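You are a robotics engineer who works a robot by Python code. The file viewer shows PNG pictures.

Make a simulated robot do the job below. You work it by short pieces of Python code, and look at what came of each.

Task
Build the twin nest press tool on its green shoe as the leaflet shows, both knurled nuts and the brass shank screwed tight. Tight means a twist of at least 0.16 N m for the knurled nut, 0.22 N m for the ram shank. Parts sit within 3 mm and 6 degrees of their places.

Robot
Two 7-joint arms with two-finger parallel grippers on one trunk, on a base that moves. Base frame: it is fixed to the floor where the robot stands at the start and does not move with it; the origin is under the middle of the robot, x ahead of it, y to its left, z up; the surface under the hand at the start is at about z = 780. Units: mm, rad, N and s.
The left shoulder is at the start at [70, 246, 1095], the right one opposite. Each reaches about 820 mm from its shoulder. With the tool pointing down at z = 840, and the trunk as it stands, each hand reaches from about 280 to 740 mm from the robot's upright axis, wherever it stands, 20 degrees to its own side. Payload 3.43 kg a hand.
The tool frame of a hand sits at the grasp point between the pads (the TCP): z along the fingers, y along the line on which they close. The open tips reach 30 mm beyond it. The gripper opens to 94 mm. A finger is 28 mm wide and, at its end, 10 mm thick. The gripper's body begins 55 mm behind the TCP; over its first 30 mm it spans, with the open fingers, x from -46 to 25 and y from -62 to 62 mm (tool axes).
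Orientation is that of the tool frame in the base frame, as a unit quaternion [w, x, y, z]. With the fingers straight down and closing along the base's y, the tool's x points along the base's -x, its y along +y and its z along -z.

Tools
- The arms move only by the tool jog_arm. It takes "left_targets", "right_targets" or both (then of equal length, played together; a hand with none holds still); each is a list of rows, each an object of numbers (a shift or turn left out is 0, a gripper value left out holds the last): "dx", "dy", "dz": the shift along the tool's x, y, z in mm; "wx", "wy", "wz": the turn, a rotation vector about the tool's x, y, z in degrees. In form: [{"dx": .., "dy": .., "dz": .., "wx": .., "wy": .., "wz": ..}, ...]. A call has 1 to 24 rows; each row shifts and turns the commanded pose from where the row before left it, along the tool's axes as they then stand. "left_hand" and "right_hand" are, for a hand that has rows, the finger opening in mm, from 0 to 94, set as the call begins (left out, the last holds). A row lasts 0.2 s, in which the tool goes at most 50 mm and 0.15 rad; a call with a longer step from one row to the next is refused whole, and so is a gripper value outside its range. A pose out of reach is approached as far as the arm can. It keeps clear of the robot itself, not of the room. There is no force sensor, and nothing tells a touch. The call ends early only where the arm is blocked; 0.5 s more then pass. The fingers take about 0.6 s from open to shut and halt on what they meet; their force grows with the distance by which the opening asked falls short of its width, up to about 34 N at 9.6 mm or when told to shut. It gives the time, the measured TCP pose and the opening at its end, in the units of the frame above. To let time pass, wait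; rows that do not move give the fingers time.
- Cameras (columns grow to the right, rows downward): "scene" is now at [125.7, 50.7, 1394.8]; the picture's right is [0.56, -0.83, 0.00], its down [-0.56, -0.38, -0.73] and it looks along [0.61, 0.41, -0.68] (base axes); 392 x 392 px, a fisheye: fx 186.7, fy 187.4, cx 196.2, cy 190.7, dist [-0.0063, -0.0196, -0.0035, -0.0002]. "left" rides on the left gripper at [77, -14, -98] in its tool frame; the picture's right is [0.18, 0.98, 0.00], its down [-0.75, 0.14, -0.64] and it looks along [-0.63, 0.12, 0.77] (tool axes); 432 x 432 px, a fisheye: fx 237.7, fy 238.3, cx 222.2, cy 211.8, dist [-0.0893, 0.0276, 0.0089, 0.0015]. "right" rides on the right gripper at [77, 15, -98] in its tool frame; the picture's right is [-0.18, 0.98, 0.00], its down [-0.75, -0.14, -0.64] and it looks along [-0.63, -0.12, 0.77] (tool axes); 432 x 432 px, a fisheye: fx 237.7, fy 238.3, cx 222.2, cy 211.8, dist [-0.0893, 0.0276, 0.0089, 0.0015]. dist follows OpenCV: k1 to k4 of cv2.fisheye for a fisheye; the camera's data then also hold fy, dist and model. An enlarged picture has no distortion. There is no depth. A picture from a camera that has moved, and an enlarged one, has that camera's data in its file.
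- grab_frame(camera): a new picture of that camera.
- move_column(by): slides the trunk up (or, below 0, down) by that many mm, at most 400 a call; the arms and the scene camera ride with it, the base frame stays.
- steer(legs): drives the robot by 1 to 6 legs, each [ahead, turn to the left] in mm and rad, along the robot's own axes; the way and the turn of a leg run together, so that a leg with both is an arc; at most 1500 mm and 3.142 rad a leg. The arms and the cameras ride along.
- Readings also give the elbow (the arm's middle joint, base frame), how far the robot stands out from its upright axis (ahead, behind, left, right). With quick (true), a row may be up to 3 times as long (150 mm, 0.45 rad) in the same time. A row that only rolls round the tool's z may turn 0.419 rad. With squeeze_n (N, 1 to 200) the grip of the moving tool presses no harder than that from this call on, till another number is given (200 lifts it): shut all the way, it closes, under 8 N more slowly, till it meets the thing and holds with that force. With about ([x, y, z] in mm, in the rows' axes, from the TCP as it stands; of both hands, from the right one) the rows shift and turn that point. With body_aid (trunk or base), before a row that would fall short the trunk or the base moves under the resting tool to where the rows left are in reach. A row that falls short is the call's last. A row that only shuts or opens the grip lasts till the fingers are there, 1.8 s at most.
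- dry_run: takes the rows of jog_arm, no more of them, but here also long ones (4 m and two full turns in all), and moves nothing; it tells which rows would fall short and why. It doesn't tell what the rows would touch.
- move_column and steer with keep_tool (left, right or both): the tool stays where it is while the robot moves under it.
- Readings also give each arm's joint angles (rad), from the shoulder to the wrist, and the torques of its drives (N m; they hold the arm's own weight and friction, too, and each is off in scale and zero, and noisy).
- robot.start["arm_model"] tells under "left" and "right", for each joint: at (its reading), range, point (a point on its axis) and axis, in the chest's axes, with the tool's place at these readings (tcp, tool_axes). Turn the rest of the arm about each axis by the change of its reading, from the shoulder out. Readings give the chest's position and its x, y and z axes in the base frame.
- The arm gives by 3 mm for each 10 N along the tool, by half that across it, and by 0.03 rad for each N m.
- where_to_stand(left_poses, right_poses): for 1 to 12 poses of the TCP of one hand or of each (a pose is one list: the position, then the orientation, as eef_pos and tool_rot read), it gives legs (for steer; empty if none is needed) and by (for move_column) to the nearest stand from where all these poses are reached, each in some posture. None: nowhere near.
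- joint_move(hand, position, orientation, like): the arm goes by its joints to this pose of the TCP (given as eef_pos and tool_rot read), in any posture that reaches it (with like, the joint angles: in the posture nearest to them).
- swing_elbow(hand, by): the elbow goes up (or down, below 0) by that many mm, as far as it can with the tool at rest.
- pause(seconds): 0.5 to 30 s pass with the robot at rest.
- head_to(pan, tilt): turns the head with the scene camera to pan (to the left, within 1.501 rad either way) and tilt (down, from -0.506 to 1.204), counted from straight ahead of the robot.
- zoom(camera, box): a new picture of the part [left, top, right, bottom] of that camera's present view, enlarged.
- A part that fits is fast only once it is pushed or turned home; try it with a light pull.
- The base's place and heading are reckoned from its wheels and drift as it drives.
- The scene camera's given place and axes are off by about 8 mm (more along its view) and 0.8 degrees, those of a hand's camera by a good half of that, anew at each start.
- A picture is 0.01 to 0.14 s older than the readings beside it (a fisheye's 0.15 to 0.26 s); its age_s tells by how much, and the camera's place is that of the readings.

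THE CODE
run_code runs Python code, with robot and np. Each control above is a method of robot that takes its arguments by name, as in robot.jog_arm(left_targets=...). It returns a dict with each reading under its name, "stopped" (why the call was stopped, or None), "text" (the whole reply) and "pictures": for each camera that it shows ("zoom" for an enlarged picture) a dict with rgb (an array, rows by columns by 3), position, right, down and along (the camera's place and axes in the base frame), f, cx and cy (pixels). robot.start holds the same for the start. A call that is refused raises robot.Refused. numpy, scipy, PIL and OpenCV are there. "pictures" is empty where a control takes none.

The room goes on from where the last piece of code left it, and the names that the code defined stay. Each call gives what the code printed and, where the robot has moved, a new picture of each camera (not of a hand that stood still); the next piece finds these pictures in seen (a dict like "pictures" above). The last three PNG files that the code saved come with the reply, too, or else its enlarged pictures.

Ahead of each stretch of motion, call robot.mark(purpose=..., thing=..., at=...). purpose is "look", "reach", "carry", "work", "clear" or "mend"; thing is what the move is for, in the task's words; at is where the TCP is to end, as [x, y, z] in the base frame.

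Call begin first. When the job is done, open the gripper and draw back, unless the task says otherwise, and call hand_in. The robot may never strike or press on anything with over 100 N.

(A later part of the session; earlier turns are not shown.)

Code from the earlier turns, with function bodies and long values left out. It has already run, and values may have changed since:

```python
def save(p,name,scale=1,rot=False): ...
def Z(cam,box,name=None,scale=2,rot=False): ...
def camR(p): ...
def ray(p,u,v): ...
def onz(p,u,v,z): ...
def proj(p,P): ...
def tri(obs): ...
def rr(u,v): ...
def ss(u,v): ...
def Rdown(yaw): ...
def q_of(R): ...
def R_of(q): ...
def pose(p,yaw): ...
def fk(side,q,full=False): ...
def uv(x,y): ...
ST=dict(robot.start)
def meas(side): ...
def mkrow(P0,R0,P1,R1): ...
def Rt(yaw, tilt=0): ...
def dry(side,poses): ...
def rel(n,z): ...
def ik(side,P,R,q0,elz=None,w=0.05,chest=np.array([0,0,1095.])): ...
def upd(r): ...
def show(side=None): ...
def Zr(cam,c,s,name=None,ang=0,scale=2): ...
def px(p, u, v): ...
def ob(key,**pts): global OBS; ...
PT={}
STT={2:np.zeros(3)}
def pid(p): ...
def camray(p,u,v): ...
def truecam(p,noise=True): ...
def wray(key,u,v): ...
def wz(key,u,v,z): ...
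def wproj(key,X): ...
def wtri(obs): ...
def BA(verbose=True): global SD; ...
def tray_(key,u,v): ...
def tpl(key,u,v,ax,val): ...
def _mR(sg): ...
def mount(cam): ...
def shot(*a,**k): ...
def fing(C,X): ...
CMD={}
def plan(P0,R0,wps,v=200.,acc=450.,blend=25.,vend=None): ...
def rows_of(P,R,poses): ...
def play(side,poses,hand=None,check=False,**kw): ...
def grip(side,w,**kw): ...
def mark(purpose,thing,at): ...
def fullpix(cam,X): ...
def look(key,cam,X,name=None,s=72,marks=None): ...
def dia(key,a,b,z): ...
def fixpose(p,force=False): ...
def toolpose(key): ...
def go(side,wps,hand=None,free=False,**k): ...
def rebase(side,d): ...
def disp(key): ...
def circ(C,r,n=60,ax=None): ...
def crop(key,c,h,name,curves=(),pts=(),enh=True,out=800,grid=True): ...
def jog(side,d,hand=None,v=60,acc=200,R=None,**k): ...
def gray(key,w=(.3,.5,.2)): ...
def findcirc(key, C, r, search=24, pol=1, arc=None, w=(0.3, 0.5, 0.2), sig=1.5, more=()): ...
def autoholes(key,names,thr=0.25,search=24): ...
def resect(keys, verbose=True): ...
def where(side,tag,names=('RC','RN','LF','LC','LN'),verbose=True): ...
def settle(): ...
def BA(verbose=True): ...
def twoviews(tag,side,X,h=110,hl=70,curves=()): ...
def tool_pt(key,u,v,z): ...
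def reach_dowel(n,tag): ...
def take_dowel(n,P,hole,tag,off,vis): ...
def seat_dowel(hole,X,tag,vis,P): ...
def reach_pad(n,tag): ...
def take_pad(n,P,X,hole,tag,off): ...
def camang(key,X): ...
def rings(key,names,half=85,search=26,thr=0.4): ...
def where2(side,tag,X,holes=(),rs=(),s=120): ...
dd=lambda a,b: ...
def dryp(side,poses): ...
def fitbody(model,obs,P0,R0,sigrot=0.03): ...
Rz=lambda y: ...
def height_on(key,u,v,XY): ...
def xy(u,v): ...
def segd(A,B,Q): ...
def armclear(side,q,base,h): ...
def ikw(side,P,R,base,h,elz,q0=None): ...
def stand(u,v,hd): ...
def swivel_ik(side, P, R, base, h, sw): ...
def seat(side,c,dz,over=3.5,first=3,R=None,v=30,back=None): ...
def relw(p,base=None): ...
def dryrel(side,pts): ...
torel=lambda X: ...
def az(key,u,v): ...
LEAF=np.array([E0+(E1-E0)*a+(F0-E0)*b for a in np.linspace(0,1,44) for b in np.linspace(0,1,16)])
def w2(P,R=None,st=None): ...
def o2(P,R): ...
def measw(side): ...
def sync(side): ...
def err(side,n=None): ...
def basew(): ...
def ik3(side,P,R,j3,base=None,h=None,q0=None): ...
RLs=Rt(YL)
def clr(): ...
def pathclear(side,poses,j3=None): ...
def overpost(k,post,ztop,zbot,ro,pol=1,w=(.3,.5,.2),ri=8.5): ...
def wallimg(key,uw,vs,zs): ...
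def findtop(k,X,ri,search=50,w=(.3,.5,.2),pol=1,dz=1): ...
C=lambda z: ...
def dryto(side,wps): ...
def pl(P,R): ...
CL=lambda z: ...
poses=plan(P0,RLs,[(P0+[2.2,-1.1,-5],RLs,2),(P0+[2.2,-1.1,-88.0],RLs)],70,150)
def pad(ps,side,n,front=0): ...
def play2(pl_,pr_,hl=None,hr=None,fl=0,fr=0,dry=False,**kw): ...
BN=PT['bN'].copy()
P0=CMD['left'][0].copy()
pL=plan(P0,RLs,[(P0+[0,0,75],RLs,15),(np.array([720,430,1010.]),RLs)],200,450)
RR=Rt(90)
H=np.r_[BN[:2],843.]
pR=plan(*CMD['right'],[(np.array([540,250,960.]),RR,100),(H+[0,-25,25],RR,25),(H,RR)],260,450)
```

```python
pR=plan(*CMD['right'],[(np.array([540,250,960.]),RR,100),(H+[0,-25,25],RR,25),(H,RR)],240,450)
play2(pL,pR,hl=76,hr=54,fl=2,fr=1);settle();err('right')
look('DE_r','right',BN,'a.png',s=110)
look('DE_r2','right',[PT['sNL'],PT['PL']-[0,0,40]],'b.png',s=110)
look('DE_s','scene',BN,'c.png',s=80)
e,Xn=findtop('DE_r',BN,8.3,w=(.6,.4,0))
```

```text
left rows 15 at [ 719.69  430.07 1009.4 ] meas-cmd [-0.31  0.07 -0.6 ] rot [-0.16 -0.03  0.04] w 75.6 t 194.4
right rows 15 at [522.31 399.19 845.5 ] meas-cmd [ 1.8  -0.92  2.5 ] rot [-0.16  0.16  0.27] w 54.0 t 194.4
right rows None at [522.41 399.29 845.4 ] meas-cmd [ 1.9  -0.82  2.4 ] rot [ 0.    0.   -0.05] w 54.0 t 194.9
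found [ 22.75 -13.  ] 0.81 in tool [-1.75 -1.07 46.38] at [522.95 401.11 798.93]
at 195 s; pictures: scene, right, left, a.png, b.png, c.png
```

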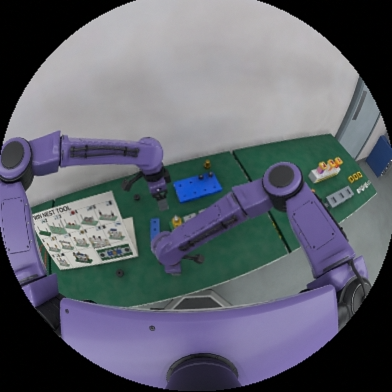

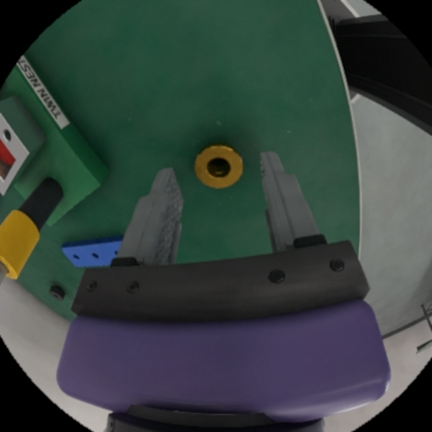

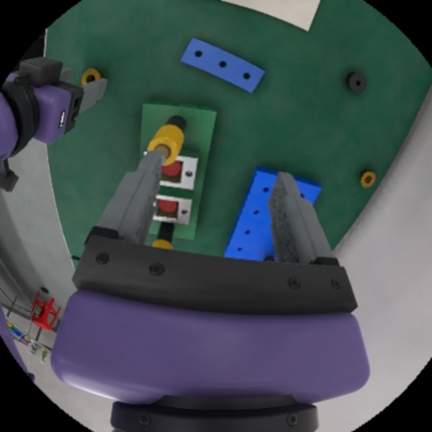

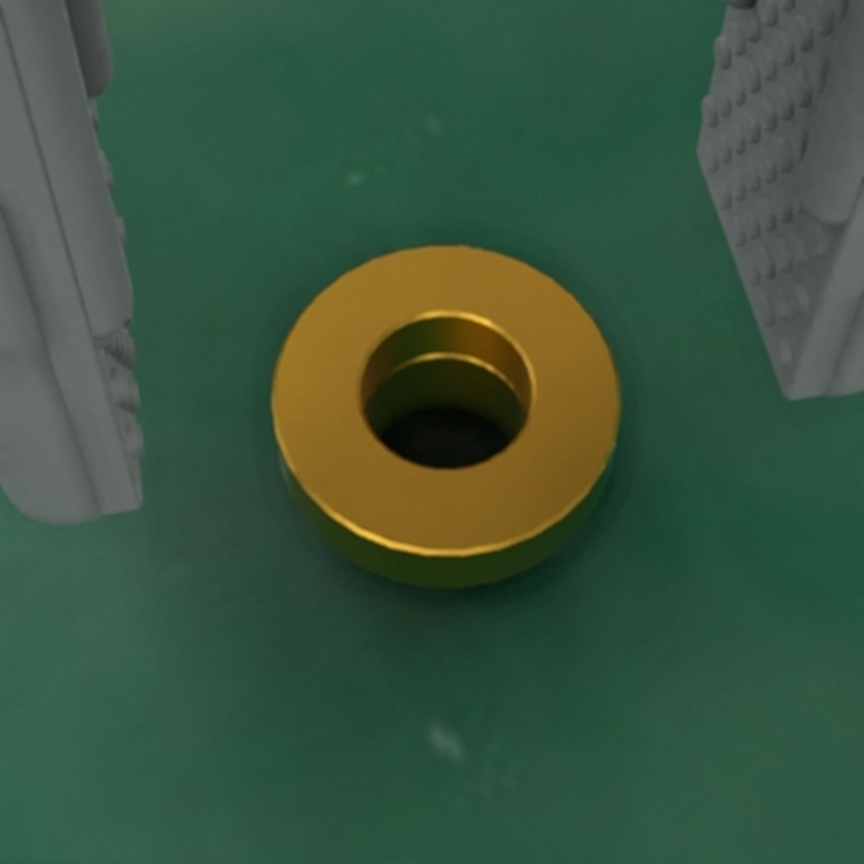

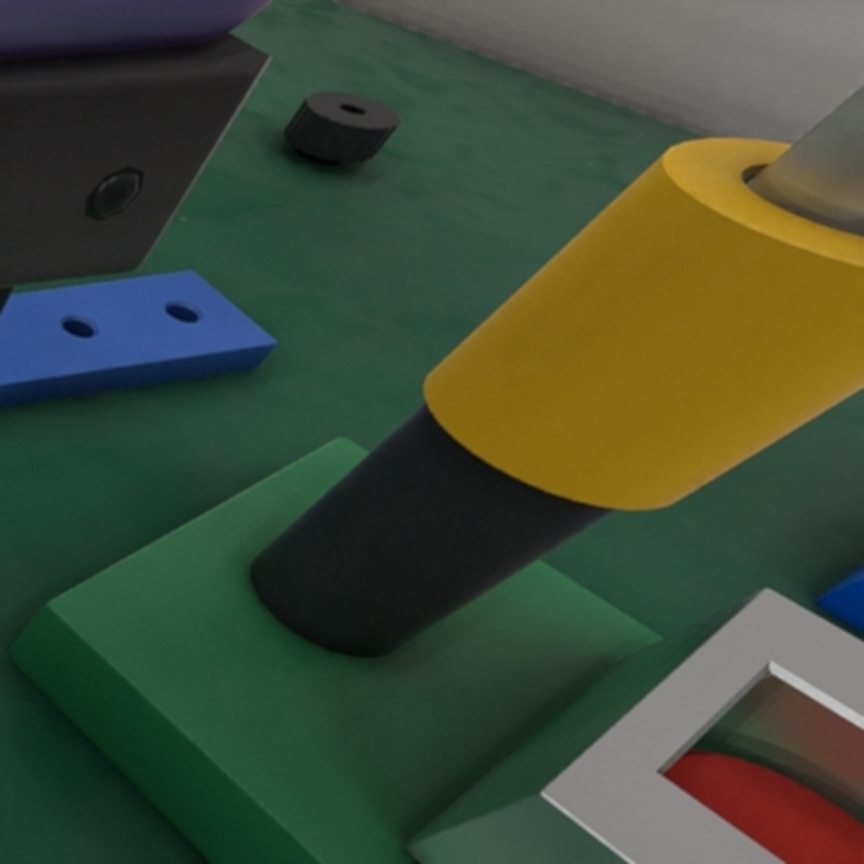

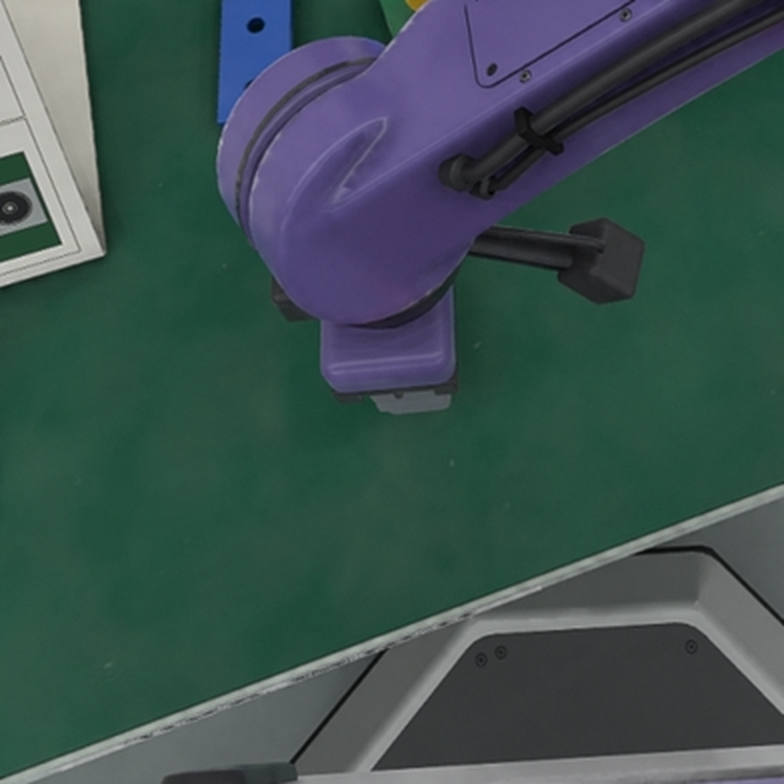

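```python
k='DE_r2';print({n:np.round(wproj(k,PT[n]),1).tolist() for n in ['sNL','sFL','st2','st3','Lc1','Lc4','nutF']})
ob(k,sNL=(50,604),sFL=(340,437),st2=(79,326),st3=(182,312),Lc1=(542,795),Lc4=(766,588),nutF=(352,109))
ob('DE_r',bN=tuple(wproj('DE_r',Xn)))
look('DE_l_b','left',BN,'b.png',s=72)
look('DE_l_shoe','left',[PT['sFL'],PT['sNL'],PT['st1'],PT['st3']],'c.png',s=150)
k='DE_l_shoe';print({n:np.round(wproj(k,PT[n]),1).tolist() for n in ['sNL','sFL','st1','st2','st3']})
```

```text
{'sNL': [35.8, 608.7], 'sFL': [331.3, 438.8], 'st2': [70.4, 328.9], 'st3': [174.9, 314.2], 'Lc1': [526.2, 797.1], 'Lc4': [753.1, 590.8], 'nutF': [345.9, 109.4]}
{'sNL': [603.3, 235.7], 'sFL': [329.0, 180.4], 'st1': [405.4, 461.8], 'st2': [308.0, 399.5], 'st3': [218.3, 341.5]}
at 195 s; pictures: b.png, c.png
```

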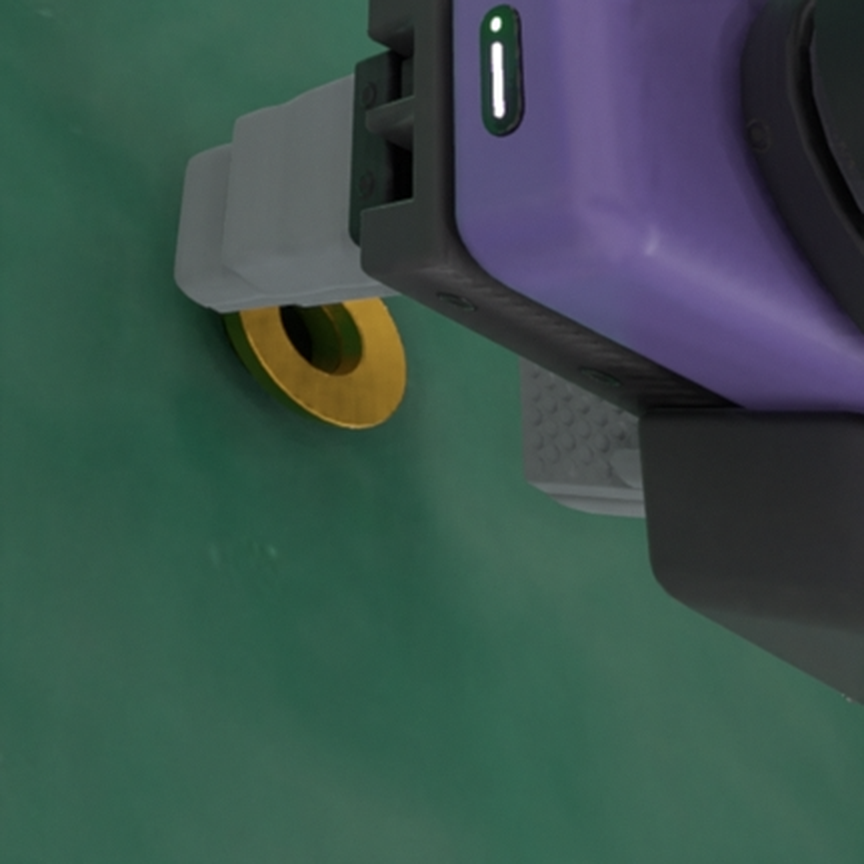

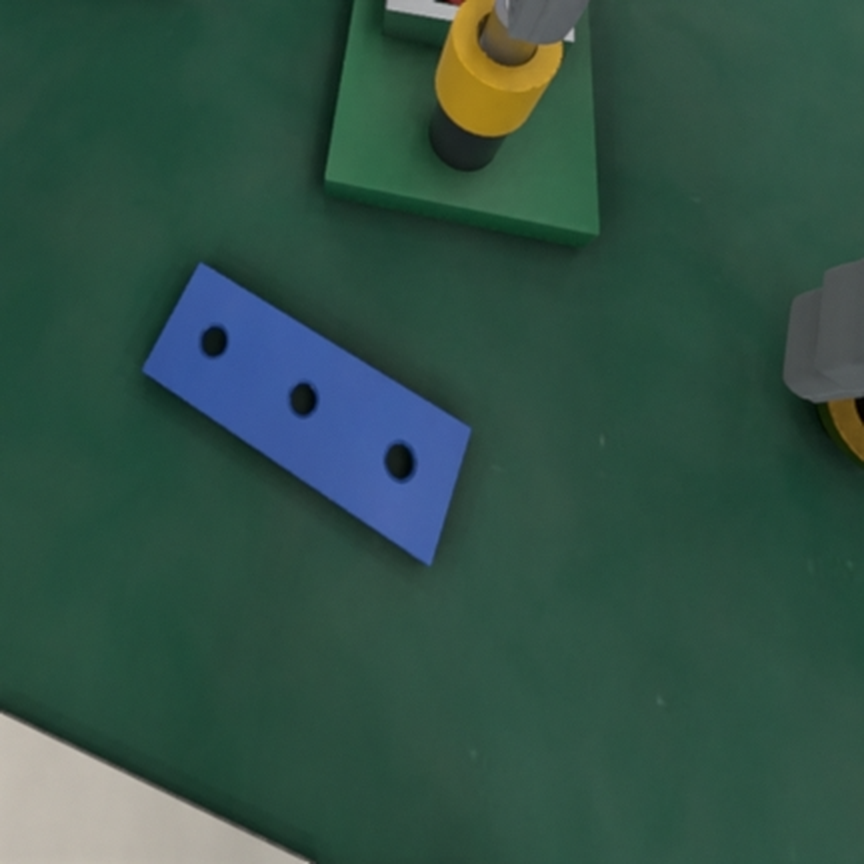

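```python
ob('DE_l_shoe',sNL=(598.5,235),sFL=(325,180),st1=(400,461),st2=(303.5,399.5),st3=(214.5,341.5))
ob('DE_l_b',bN=(321,332))
BA();print(STT[4],PT['bN'],SD['bN'],PT['nutN'],PT['yN'])
BN=PT['bN'].copy();k='DE_r';a=camang(k,BN)
e,Xn=findtop(k,BN,8.3,search=12,w=(.6,.4,0))
for r_ in [16,16.5,17,17.5,18]:
    print(r_,findcirc(k,Xn-[0,0,.3],r_,3,pol=-1,w=(1,0,0)))
crop(k,(446,420),220,'a.png',[circ(Xn,17),circ(Xn-[0,0,7],17),circ(Xn,8.3),circ(Xn-[0,0,7],8.3),circ(Xn-[0,0,20],8.3)])
k='DA_r_near';crop(k,(521,640),110,'b.png',[circ(BN,17),circ(BN-[0,0,7],17),circ(BN-[0,0,20],12)])
```

```text
left [ 2.07 -0.04 -7.13] [ 0.21  0.23 -0.19] sd [0.22 0.32 0.53] [0.05 0.04 0.05]
right [ 2.08 -1.   -2.38] [ 0.14 -0.06 -0.2 ] sd [0.19 0.28 0.45] [0.04 0.04 0.04]
scene [-4.16  2.95 16.75] [-0.1  -0.33  0.31] sd [1.   1.06 0.89] [0.1  0.09 0.07]
rms mm 0.30 worst [('BA_s_plate', 'yF', 1.08), ('AM_s', 'Rc1', 1.07), ('BA_l_shoe', 'Rc4', 0.98), ('BA_r_shoe', 'sFR', 0.97), ('BA_r_shoe', 'sFL', 0.93)] chi2 325 n 1126
[-0.26  2.81  0.01] [520.39 400.48 799.15] [0.37 0.41 0.63] [496.38 636.04 798.41] [492.18 554.81 818.98]
found [ 0.25 -0.75] 0.82 in tool [-1.37 -0.98 45.68] at [520.43 400.56 799.15]
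16 (array([ 2. , -4.5]), np.float64(0.36792821025798506))
16.5 (array([-0.5 , -2.25]), np.float64(0.3654138463917856))
17 (array([-0.25,  4.25]), np.float64(0.8600819339375231))
17.5 (array([4.5, 4.5]), np.float64(0.43253666843817673))
18 (array([ 4.5, -4.5]), np.float64(0.20164834396546338))
at 195 s; pictures: a.png, b.png
```

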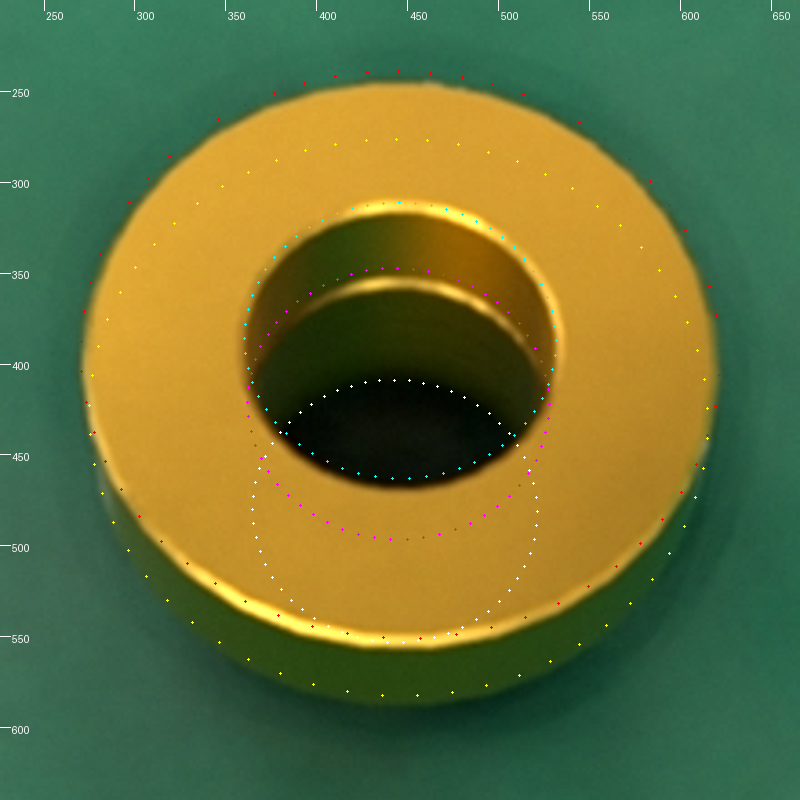

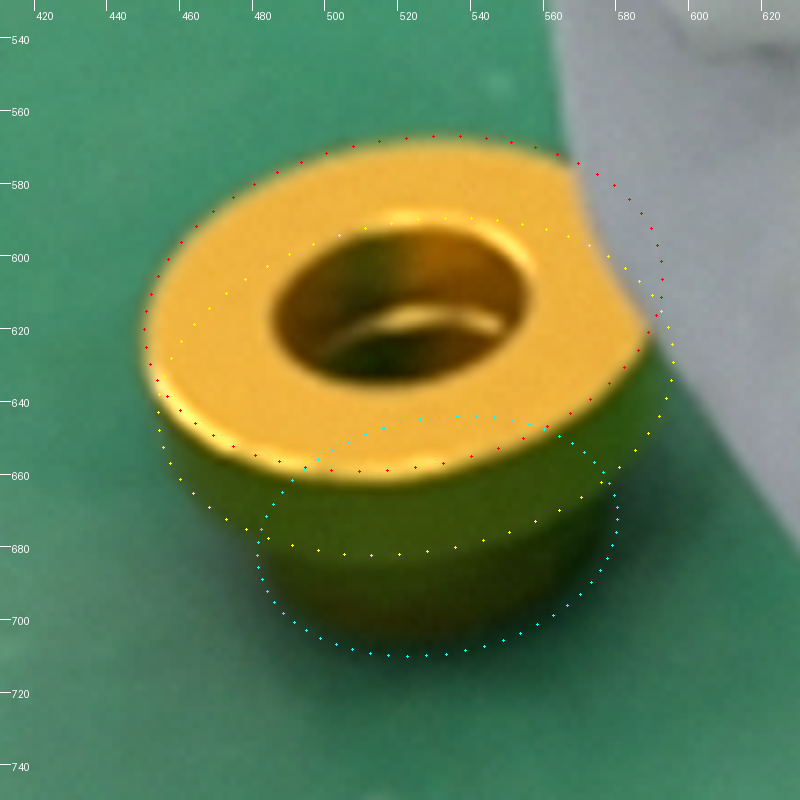

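```python
d=RR@np.array([e[0]+0.4,e[1],23.0])
jog('right',d,v=80);grip('right',0)
look('DF_r','right',BN,None,s=110)
P,R=toolpose('DF_r');e,Xn=findtop('DF_r',BN,8.3,search=40,w=(.6,.4,0))
def held(k,z,r,pol=-1,w=(1,0,0),search=30,arc=None):
    P,R=toolpose(k);X=P+R@[0,0,z];s,v=findcirc(k,X,r,search,pol=pol,w=w,arc=arc);Xs=wz(k,*(wproj(k,X)+s),X[2]);return R.T@(Xs-P),v,Xs
for z in [20,21,22,23,24,25]: print(z,held('DF_r',z,17)[:2])
crop('DF_r',(432,400),300,'a.png',[circ(Xn,17)])
```

```text
right rows 4 at [520.57 399.33 820.6 ] meas-cmd [-0.92 -1.75  0.6 ] rot [ 0.    0.   -0.01] w 54.0 t 196.2
right rows None at [520.77 399.53 820.5 ] meas-cmd [-0.72 -1.55  0.5 ] rot [ 0.    0.   -0.01] w 33.0 t 196.8
found [ 4. -4.] 0.71 in tool [-0.9  -0.17 21.67] at [520.8  400.82 799.15]
20 (array([ 0.85,  0.4 , 20.  ]), np.float64(0.5399844614923016))
21 (array([ 0.23,  0.28, 21.  ]), np.float64(0.5790058628769201))
22 (array([-0.42,  0.07, 22.  ]), np.float64(0.5967176140332067))
23 (array([-1.05, -0.1 , 23.  ]), np.float64(0.5998320928465376))
24 (array([-1.68, -0.3 , 24.  ]), np.float64(0.5856177936517246))
25 (array([-2.34, -0.43, 25.  ]), np.float64(0.56543202152394))
at 197 s; pictures: scene, right, a.png
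```

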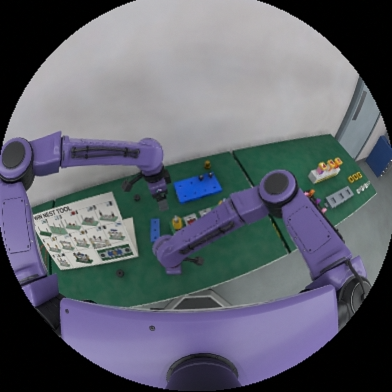

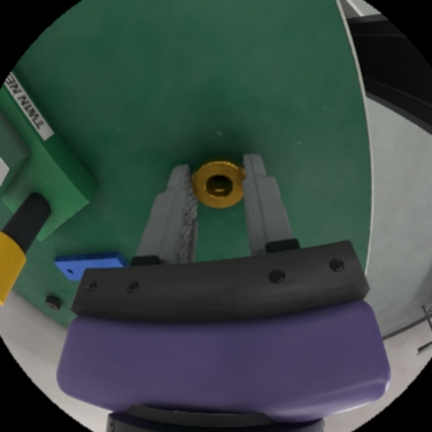

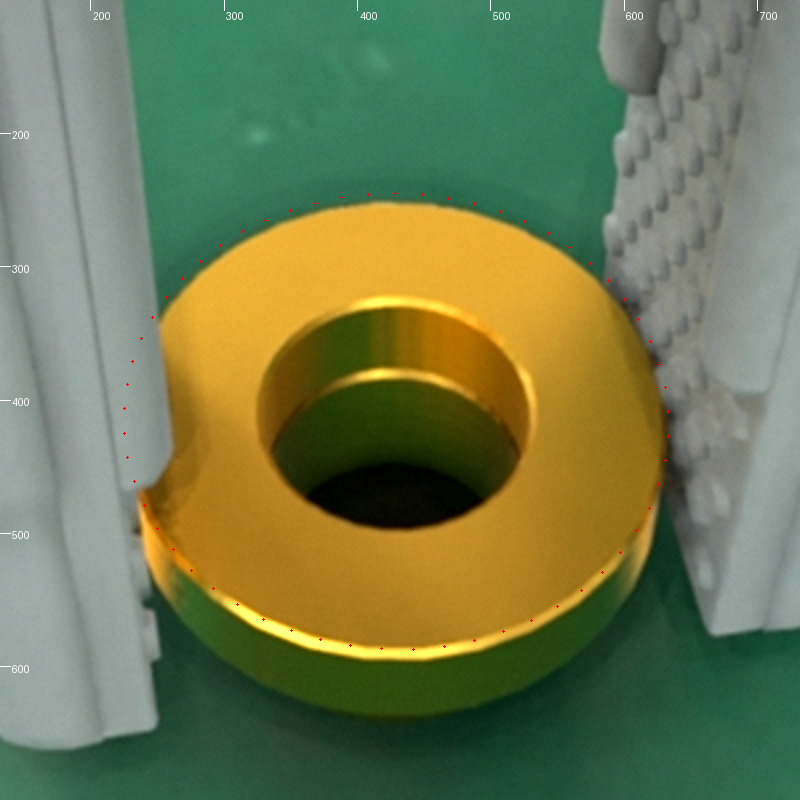

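```python
P0=CMD['right'][0].copy();W=np.array([588,72,1020.])
pR=plan(P0,RR,[(P0+[0,0,45],RR,25),(np.array([545,220,950.]),RR,80),(W,RR)],240,450)
t=dryp('right',pR);print(t);assert 'every row' in t
mark('carry','brass bush',W+[160,-4,0])
play('right',pR);err('right')
eL=measw('left')[0]-CMD['left'][0];eR=measw('right')[0]-CMD['right'][0]
mark('reach','top plate',[829,854,815])
r=upd(robot.steer(legs=[[160,0]]));print(r['stopped']);settle()
STAND=5;STT[5]=STT[4].copy();show()
look('EA_r_shoe','right',[PT['PR']-[0,0,60]],'a.png',s=130)
look('EA_s_shoe','scene',[PT['PL']-[0,0,100],PT['PR']-[0,0,100]],'b.png',s=90)
look('EA_l_shoe','left',[PT['Lh2'],PT['st2']],'c.png',s=150)
for k in ['EA_r_shoe','EA_s_shoe','EA_l_shoe']:
    print(k,{n:np.round(wproj(k,PT[n])).tolist() for n in ['Lh1','Lh2','Rh1','Rh2','sNL','sNR','sFR','sFL','PL','PR','T1','T2','T3','T4','st1','st2','st3']})
```

```text
every row is in reach
right rows None at [ 587.79   71.37 1020.9 ] meas-cmd [-0.21 -0.63  0.9 ] rot [ 0.08  0.08 -0.01] w 32.7 t 199.8
None
left [ 875.8  421.6 1009. ] yaw -72.59 tilt 0.16 roll -0.02 w 75.6 q [ 2.09  0.4   0.79  1.75 -0.81 -1.16  0.11] elb [712.2, 657.3, 1371.1]
right [ 740.9   63.3 1021.2] yaw 89.51 tilt 0.00 roll 0.00 w 32.7 q [ 2.12  1.24  0.85  2.33 -1.12 -1.57 -0.12] elb [535.8, -187.9, 1298.9]
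t 202.4 base [382.5, 333.2, -0.041] chest [380.6, 330.1, 1254.1]
EA_r_shoe {'Lh1': [181.0, 251.0], 'Lh2': [365.0, 190.0], 'Rh1': [267.0, 412.0], 'Rh2': [464.0, 338.0], 'sNL': [52.0, 170.0], 'sNR': [322.0, 767.0], 'sFR': [691.0, 597.0], 'sFL': [337.0, 81.0], 'PL': [132.0, -205.0], 'PR': [429.0, 232.0], 'T1': [745.0, 183.0], 'T2': [821.0, 276.0], 'T3': [907.0, 382.0], 'T4': [1005.0, 504.0], 'st1': [171.0, 26.0], 'st2': [264.0, 15.0], 'st3': [356.0, 4.0]}
EA_s_shoe {'Lh1': [345.0, 431.0], 'Lh2': [301.0, 319.0], 'Rh1': [476.0, 372.0], 'Rh2': [427.0, 265.0], 'sNL': [193.0, 565.0], 'sNR': [646.0, 359.0], 'sFR': [553.0, 184.0], 'sFL': [128.0, 360.0], 'PL': [183.0, 368.0], 'PR': [589.0, 197.0], 'T1': [261.0, 117.0], 'T2': [342.0, 91.0], 'T3': [421.0, 65.0], 'T4': [498.0, 40.0], 'st1': [5.0, 504.0], 'st2': [7.0, 428.0], 'st3': [10.0, 356.0]}
EA_l_shoe {'Lh1': [314.0, 123.0], 'Lh2': [213.0, 104.0], 'Rh1': [276.0, 19.0], 'Rh2': [190.0, 5.0], 'sNL': [390.0, 321.0], 'sNR': [254.0, -53.0], 'sFR': [132.0, -71.0], 'sFL': [182.0, 274.0], 'PL': [490.0, 205.0], 'PR': [297.0, -155.0], 'T1': [7.0, 52.0], 'T2': [15.0, -5.0], 'T3': [21.0, -52.0], 'T4': [27.0, -93.0], 'st1': [294.0, 515.0], 'st2': [207.0, 458.0], 'st3': [129.0, 407.0]}
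at 202 s; pictures: scene, right, left, a.png, b.png, c.png
```

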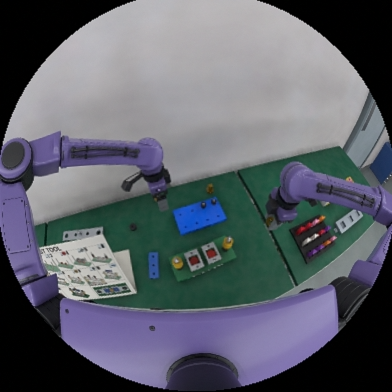

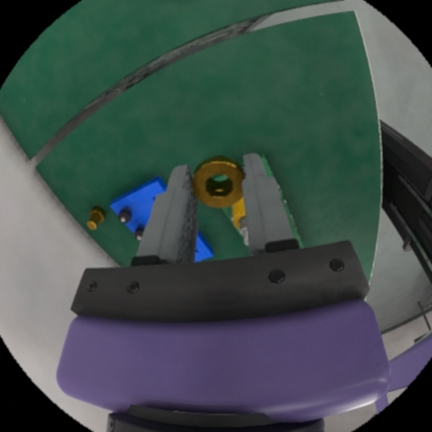

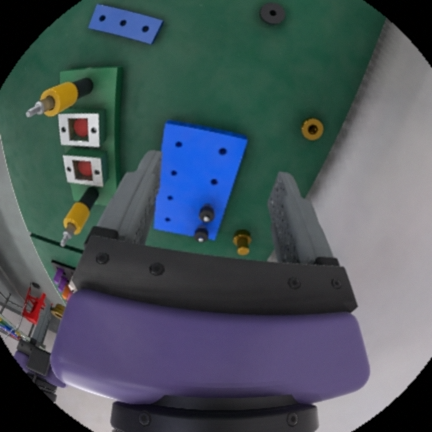

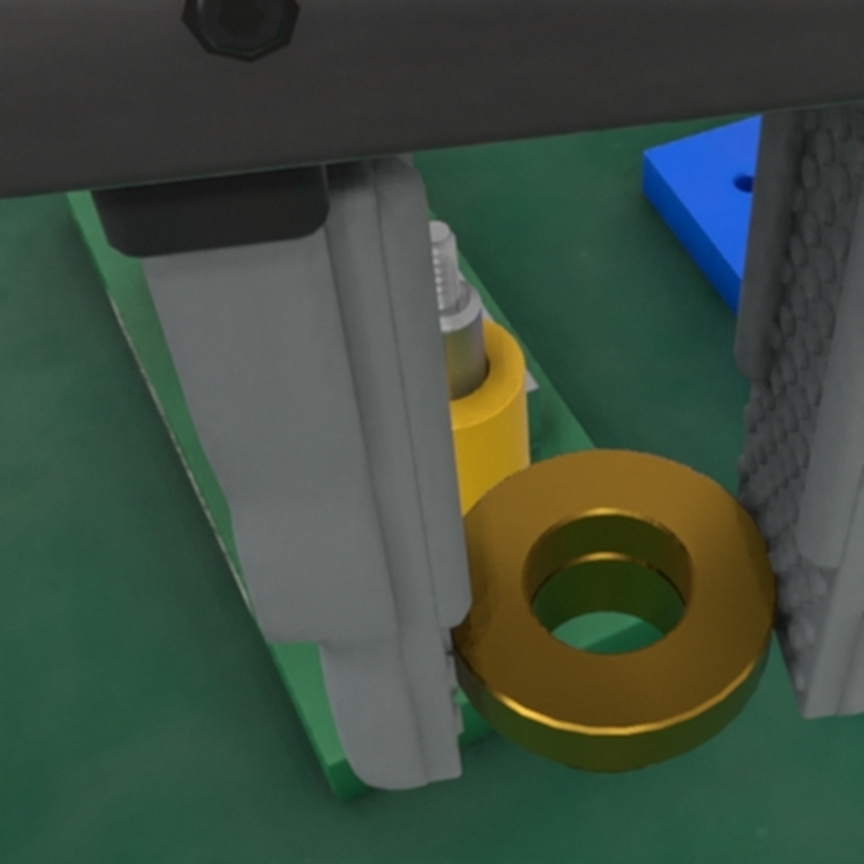

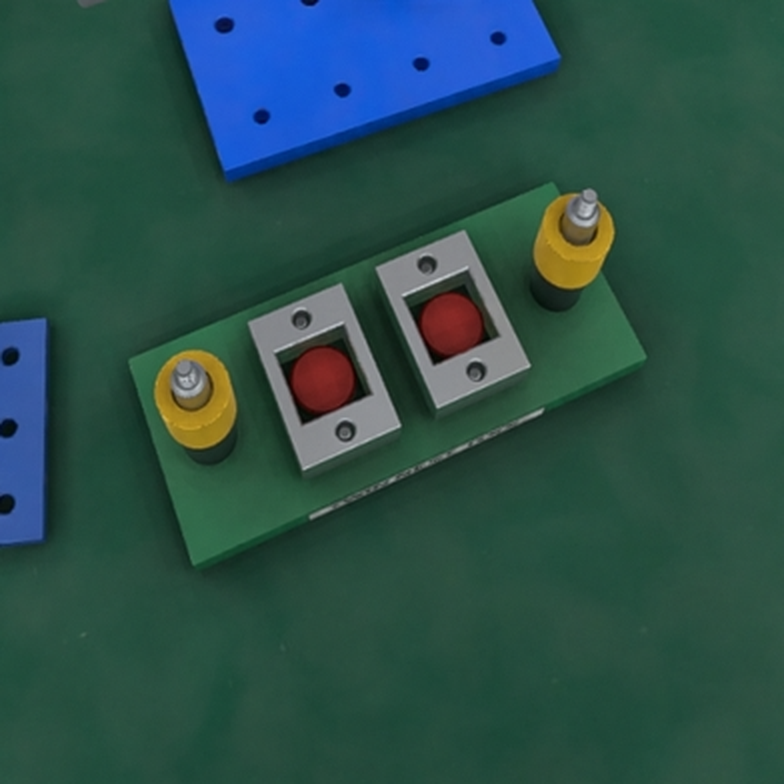

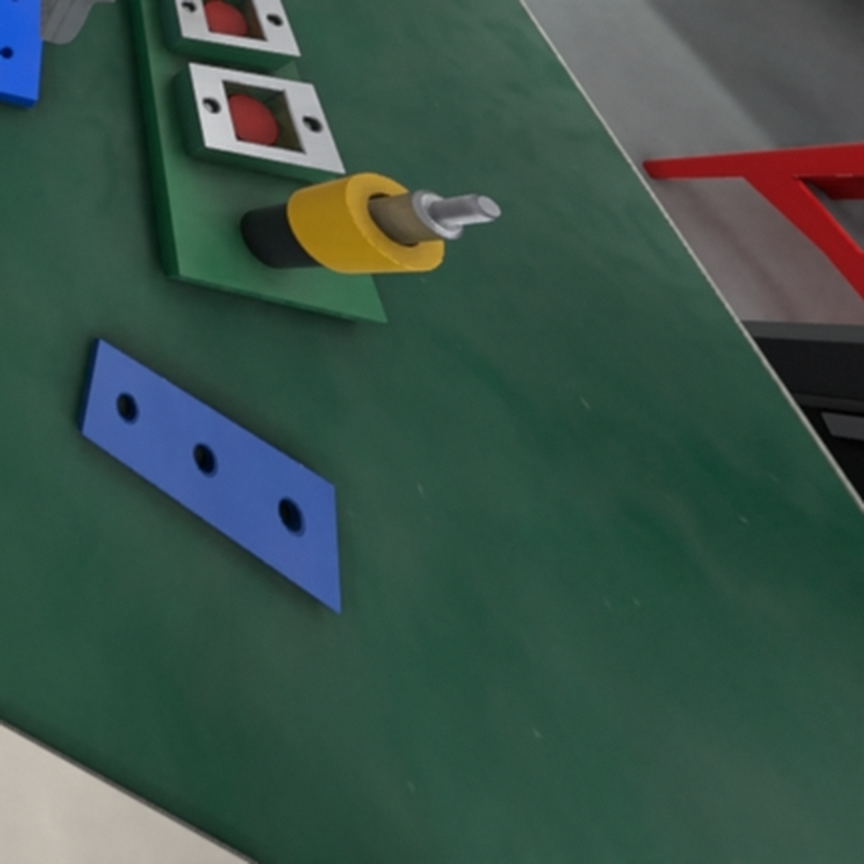

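```python
ob('EA_s_shoe',Lh1=(346,431),Lh2=(301.5,319),Rh1=(476.5,372),Rh2=(427.5,265),sNL=(193,565),sNR=(647,358),sFR=(553,183),sFL=(128,360),PL=(184,368),PR=(589,196),T1=(262,117),T2=(342,90.5),T3=(421,64.5),T4=(498,38.5),st2=(8,428),st3=(10.5,356))
ob('EA_l_shoe',Lh1=(312,124),Lh2=(211,105),Rh1=(274.5,20),sNL=(387,322),PL=(488,206),st1=(291.5,516),st2=(205,459.5),st3=(127,408))
ob('EA_r_shoe',PR=(437,229),T1=(747,183))
SH=np.array([1050,216,810.])
look('EA_l_tray','left',[PT['U1'],PT['U2'],SH],'a.png',s=72)
look('EA_r_tray','right',[PT['U1'],PT['U2'],SH],'b.png',s=90)
look('EA_s_tray','scene',[PT['U1'],PT['U2'],SH],'c.png',s=66)
for k in ['EA_l_tray','EA_r_tray','EA_s_tray']:
    print(k,{n:np.round(wproj(k,PT[n])).tolist() for n in ['U1','U2','T3','T4','tFR','tNR']})
```

```text
EA_l_tray {'U1': [567.0, 644.0], 'U2': [634.0, 402.0], 'T3': [998.0, 893.0], 'T4': [1032.0, 638.0], 'tFR': [475.0, 404.0], 'tNR': [1205.0, 530.0]}
EA_r_tray {'U1': [171.0, 368.0], 'U2': [303.0, 498.0], 'T3': [-70.0, 510.0], 'T4': [41.0, 648.0], 'tFR': [421.0, 607.0], 'tNR': [30.0, 778.0]}
EA_s_tray {'U1': [316.0, 475.0], 'U2': [439.0, 437.0], 'T3': [364.0, 661.0], 'T4': [488.0, 621.0], 'tFR': [463.0, 401.0], 'tNR': [588.0, 652.0]}
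at 202 s; pictures: a.png, b.png, c.png
```

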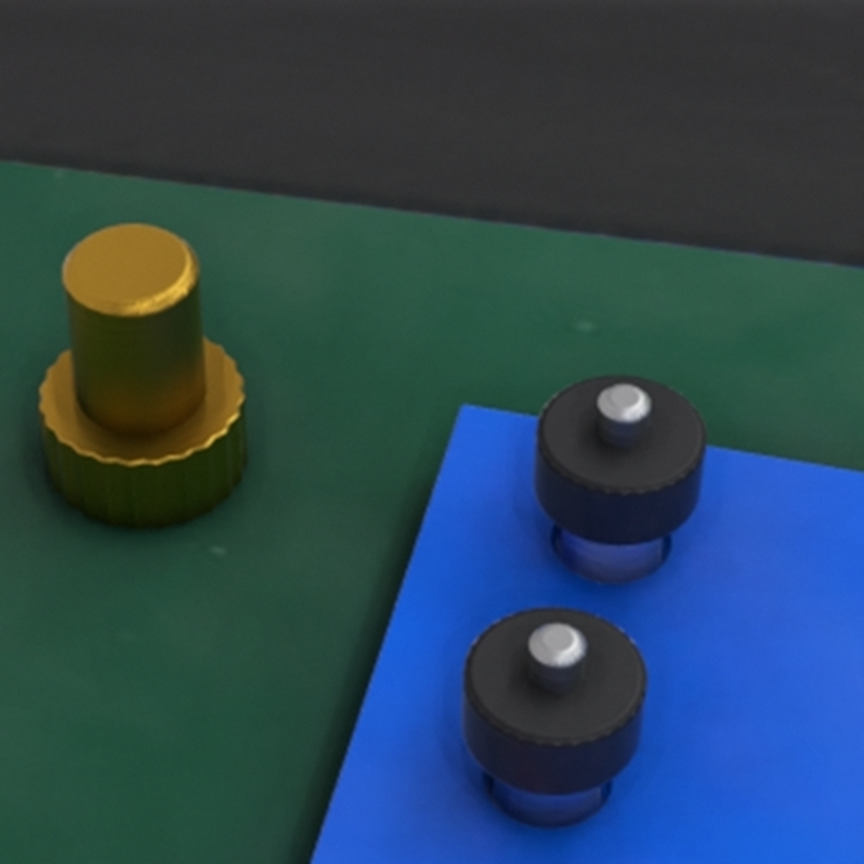

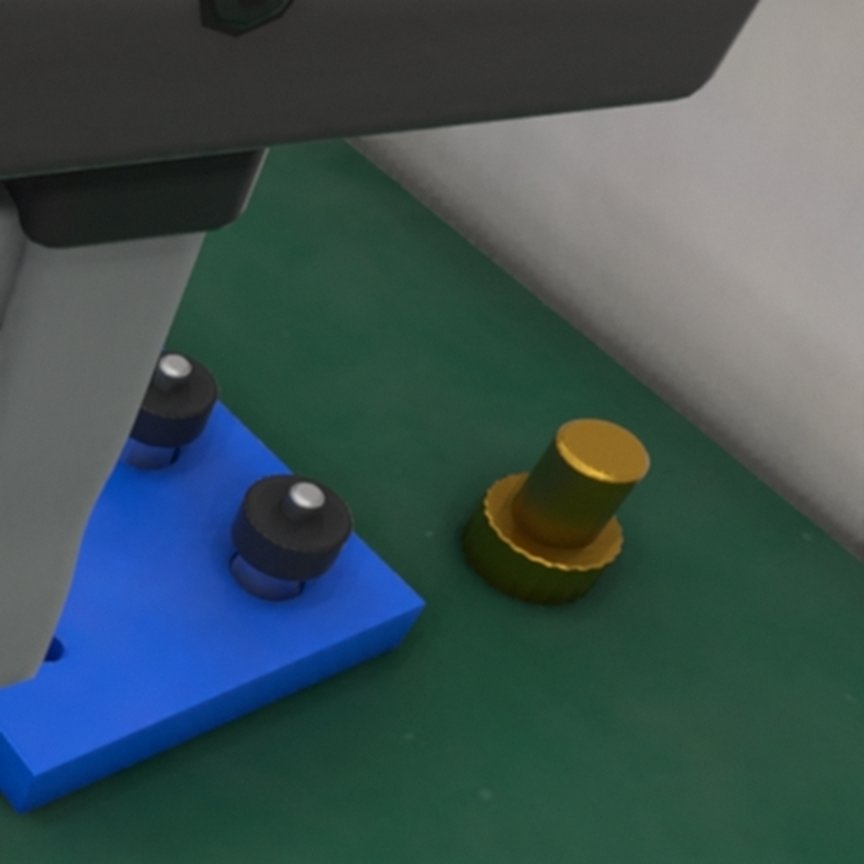

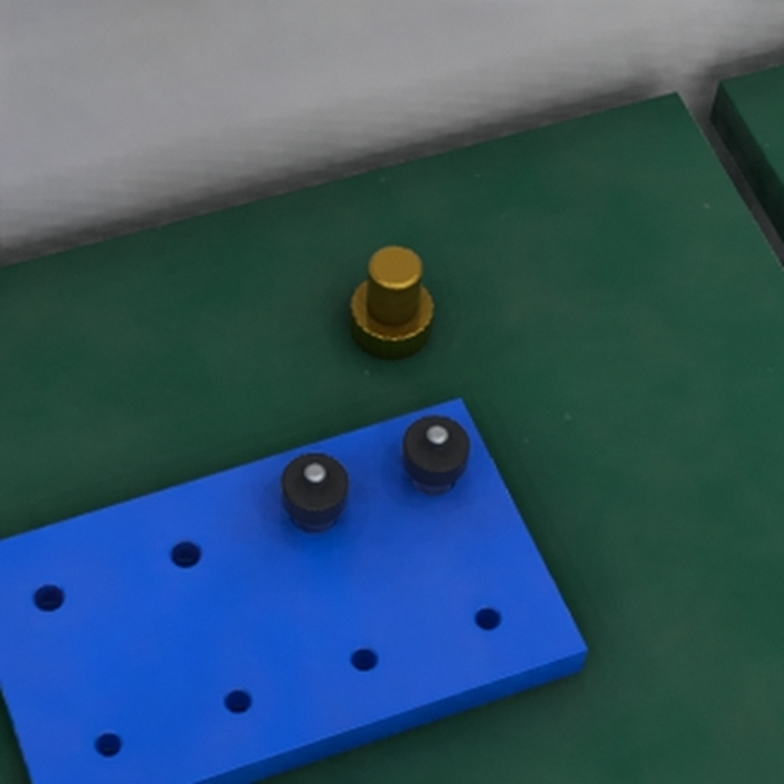

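```python
ob('EA_l_tray',U1=(557,640),U2=(624,398),tFR=(463,404),shT=(131,267))
ob('EA_r_tray',U1=(174,365),U2=(307,495),tFR=(425,603),shT=(603,450),tNR=(35,774))
ob('EA_s_tray',U1=(315,472),U2=(437,434),tFR=(461,398),tNR=(587,649),T3=(364,659),T4=(487,618.5),T2=(238,701),T1=(108,744),shT=(395.5,266))
PT['shT']=np.array([1050,216,825.])
BA();print(STT[5],PT['shT'],SD['shT'],PT['U1'],PT['U2'])
S=PT['shT'];c=lambda X,z:np.r_[X[:2],z];U=PT['U2']
crop('EA_l_tray',(140,380),190,'a.png',[circ(S-[0,0,1],10),circ(c(S,794.7),17),circ(c(S,778.7),17),circ(c(S,794.7),10)])
crop('EA_l_tray',(620,480),130,'b.png',[circ(U-[0,0,1],4),circ(c(U,818.7),13),circ(c(U,808.7),13),circ(c(U,796.7),8)])
look('EA_s_plate','scene',[PT['ph1'],PT['ph4']],'c.png',s=66)
```

```text
left [ 2.07 -0.02 -7.1 ] [ 0.22  0.23 -0.2 ] sd [0.22 0.31 0.52] [0.04 0.04 0.05]
right [ 2.11 -1.02 -2.39] [ 0.13 -0.06 -0.21] sd [0.19 0.28 0.44] [0.04 0.04 0.04]
scene [-4.28  2.8  16.96] [-0.11 -0.33  0.32] sd [0.96 1.   0.85] [0.09 0.08 0.07]
rms mm 0.31 worst [('AM_s', 'Rc1', 1.07), ('BA_s_plate', 'yF', 1.04), ('BA_l_shoe', 'Rc4', 0.98), ('BA_r_shoe', 'sFR', 0.97), ('BA_r_shoe', 'sFL', 0.93)] chi2 344 n 1214
[-1.26  2.03  0.01] [1033.94  219.92  821.84] [0.56 0.5  0.71] [936.34 263.87 827.18] [949.07 215.34 827.16]
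at 202 s; pictures: a.png, b.png, c.png
```

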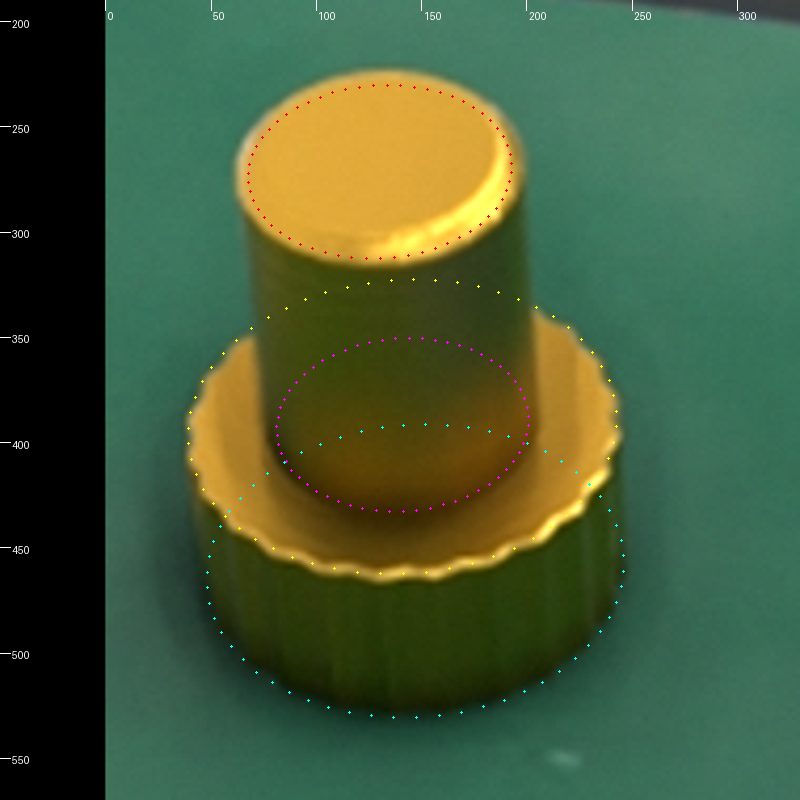

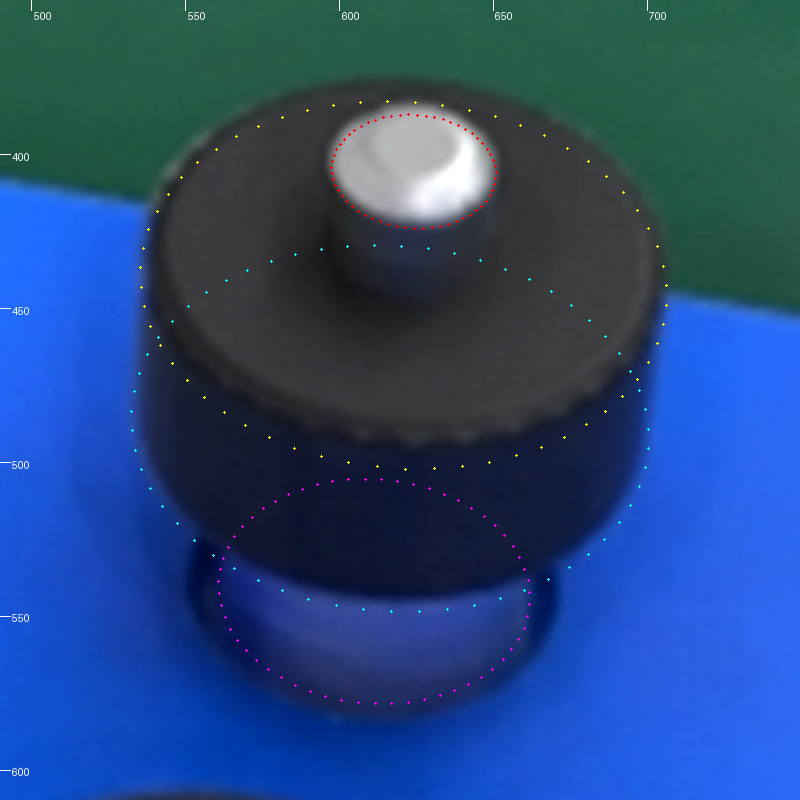

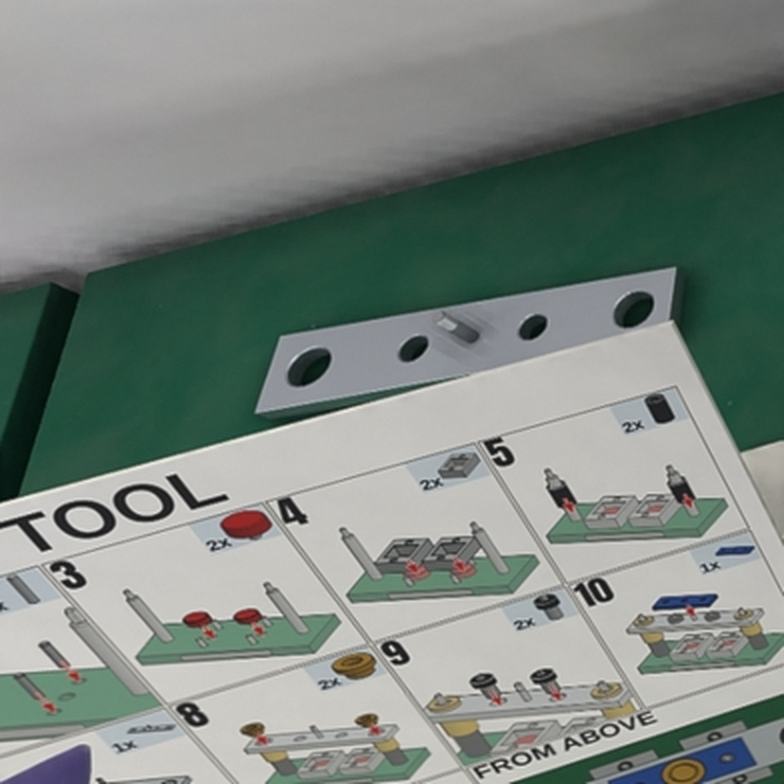

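```python
Pm,Rm=measw('left');CMD['left']=(Pm-eL,Rz(-0.35)@RLs);Pm,Rm=measw('right');CMD['right']=(Pm-eR,Rz(-0.35)@RR)
err('left');err('right')
print(LEAF)
PC=(PT['ph1']+PT['ph4'])/2;dv=PT['ph4']-PT['ph1'];YP=np.degrees(np.arctan2(dv[1],dv[0]))-180;print(PC,YP,np.linalg.norm(dv),np.linalg.norm(PT['PL']-PT['PR']));RP=Rt(YP)
q0=np.array(ST['left_joint angles'])
for X in [[876,500,1000],[865,600,980],[850,700,950],[835,800,900],[829,855,860],[829,855,812]]:
    s=''
    for j3 in [0.2,0.4,0.6,0.8,1.0]:
        q,er=ik3('left',X,RP,j3,None,None,q0);c=armclear('left',q,basew(),ST['chest position'][2]);s+=' | %.1f: f%d ez%d j1 %.2f j2 %.2f e%.0f'%(j3,c['fore'],c['elbow'][2],q[0],q[1],er)
    print(X,'w',c['wrist'],'c',c['cam'],s)
```

```text
left rows None at [ 873.6   424.79 1009.  ] meas-cmd [-1.47 -0.23 -0.8 ] rot [-0.16 -0.03  0.34] w 75.6 t 202.4
right rows None at [ 741.08   65.6  1021.2 ] meas-cmd [-0.21 -0.63  0.9 ] rot [0.   0.   0.24] w 32.7 t 202.4
[[ 721.96  591.81 1042.78]
 [ 712.03  589.62 1025.26]
 [ 702.1   587.43 1007.75]
 ...
 [ 503.39  974.87  815.04]
 [ 493.46  972.68  797.52]
 [ 483.53  970.5   780.  ]]
[829.47 855.31 793.02] -83.94118807788621 195.98655404816301 195.61010652301266
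[876, 500, 1000] w 118 c 124  | 0.2: f180 ez1449 j1 2.40 j2 0.04 e0 | 0.4: f179 ez1424 j1 2.32 j2 0.31 e0 | 0.6: f174 ez1387 j1 2.20 j2 0.52 e0 | 0.8: f166 ez1348 j1 2.05 j2 0.66 e0 | 1.0: f157 ez1312 j1 1.90 j2 0.75 e0
[865, 600, 980] w 81 c 123  | 0.2: f140 ez1420 j1 2.37 j2 0.49 e0 | 0.4: f140 ez1380 j1 2.28 j2 0.73 e0 | 0.6: f138 ez1343 j1 2.16 j2 0.89 e0 | 0.8: f135 ez1311 j1 2.01 j2 0.99 e0 | 1.0: f131 ez1284 j1 1.85 j2 1.06 e0
[850, 700, 950] w 86 c 124  | 0.2: f123 ez1361 j1 2.35 j2 0.92 e0 | 0.4: f117 ez1324 j1 2.25 j2 1.09 e0 | 0.6: f112 ez1296 j1 2.11 j2 1.19 e0 | 0.8: f106 ez1276 j1 1.95 j2 1.26 e0 | 1.0: f101 ez1261 j1 1.79 j2 1.30 e0
[835, 800, 900] w 93 c 133  | 0.2: f87 ez1309 j1 2.25 j2 1.15 e0 | 0.4: f79 ez1283 j1 2.14 j2 1.27 e0 | 0.6: f73 ez1266 j1 2.00 j2 1.34 e0 | 0.8: f69 ez1254 j1 1.83 j2 1.38 e0 | 1.0: f65 ez1245 j1 1.66 j2 1.41 e0
[829, 855, 860] w 99 c 150  | 0.2: f69 ez1291 j1 2.07 j2 1.12 e0 | 0.4: f60 ez1271 j1 1.98 j2 1.23 e0 | 0.6: f53 ez1256 j1 1.85 j2 1.30 e0 | 0.8: f48 ez1245 j1 1.70 j2 1.35 e0 | 1.0: f44 ez1236 j1 1.54 j2 1.37 e0
[829, 855, 812] w 104 c 173  | 0.2: f53 ez1272 j1 1.85 j2 0.98 e0 | 0.4: f43 ez1257 j1 1.78 j2 1.10 e0 | 0.6: f35 ez1243 j1 1.67 j2 1.18 e0 | 0.8: f28 ez1231 j1 1.54 j2 1.23 e0 | 1.0: f22 ez1220 j1 1.40 j2 1.27 e0
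at 202 s; pictures: none, as the robot has not moved
```

```python
H=np.r_[PC[:2],858.]
wps=[(np.array([868,620,985.]),RP,80),(H+[6,-55,40],RP,40),(H,RP)]
poses=plan(*CMD['left'],wps,220,400)
t=dryp('left',poses+[(H-[0,0,46],RP)]);print(len(poses),t,pathclear('left',poses[::2],0.9));assert 'every row' in t
mark('reach','top plate',np.r_[PC[:2],812])
play('left',poses);settle();err('left');clr()
look('EB_l','left',[PT['ph3'],PT['ph4'],PT['ph2']],'a.png',s=200)
look('EB_s','scene',[PT['leaf'],[670,850,1043]],'b.png',s=130)
k='EB_l';print({n:np.round(wproj(k,PT[n])).tolist() for n in ['ph1','ph2','ph3','ph4','pc3','pc4','pst']})
```

```text
14 every row is in reach {'fore': 48, 'wrist': 87, 'cam': 112}
left rows None at [826.27 852.19 855.8 ] meas-cmd [-3.2  -3.12 -2.2 ] rot [-0.08 -0.09  0.07] w 75.6 t 206.2
q [ 1.89  1.26  0.5   1.45 -1.07 -0.98 -1.13] {'fore': 55, 'wrist': 98, 'cam': 151, 'elbow': array([ 573.,  844., 1264.])} [575.9, 843.2, 1263.1]
{'ph1': [539.0, -74.0], 'ph2': [511.0, 54.0], 'ph3': [461.0, 283.0], 'ph4': [387.0, 625.0], 'pc3': [209.0, 772.0], 'pc4': [491.0, 862.0], 'pst': [492.0, 85.0]}
at 206 s; pictures: scene, left, a.png, b.png
```

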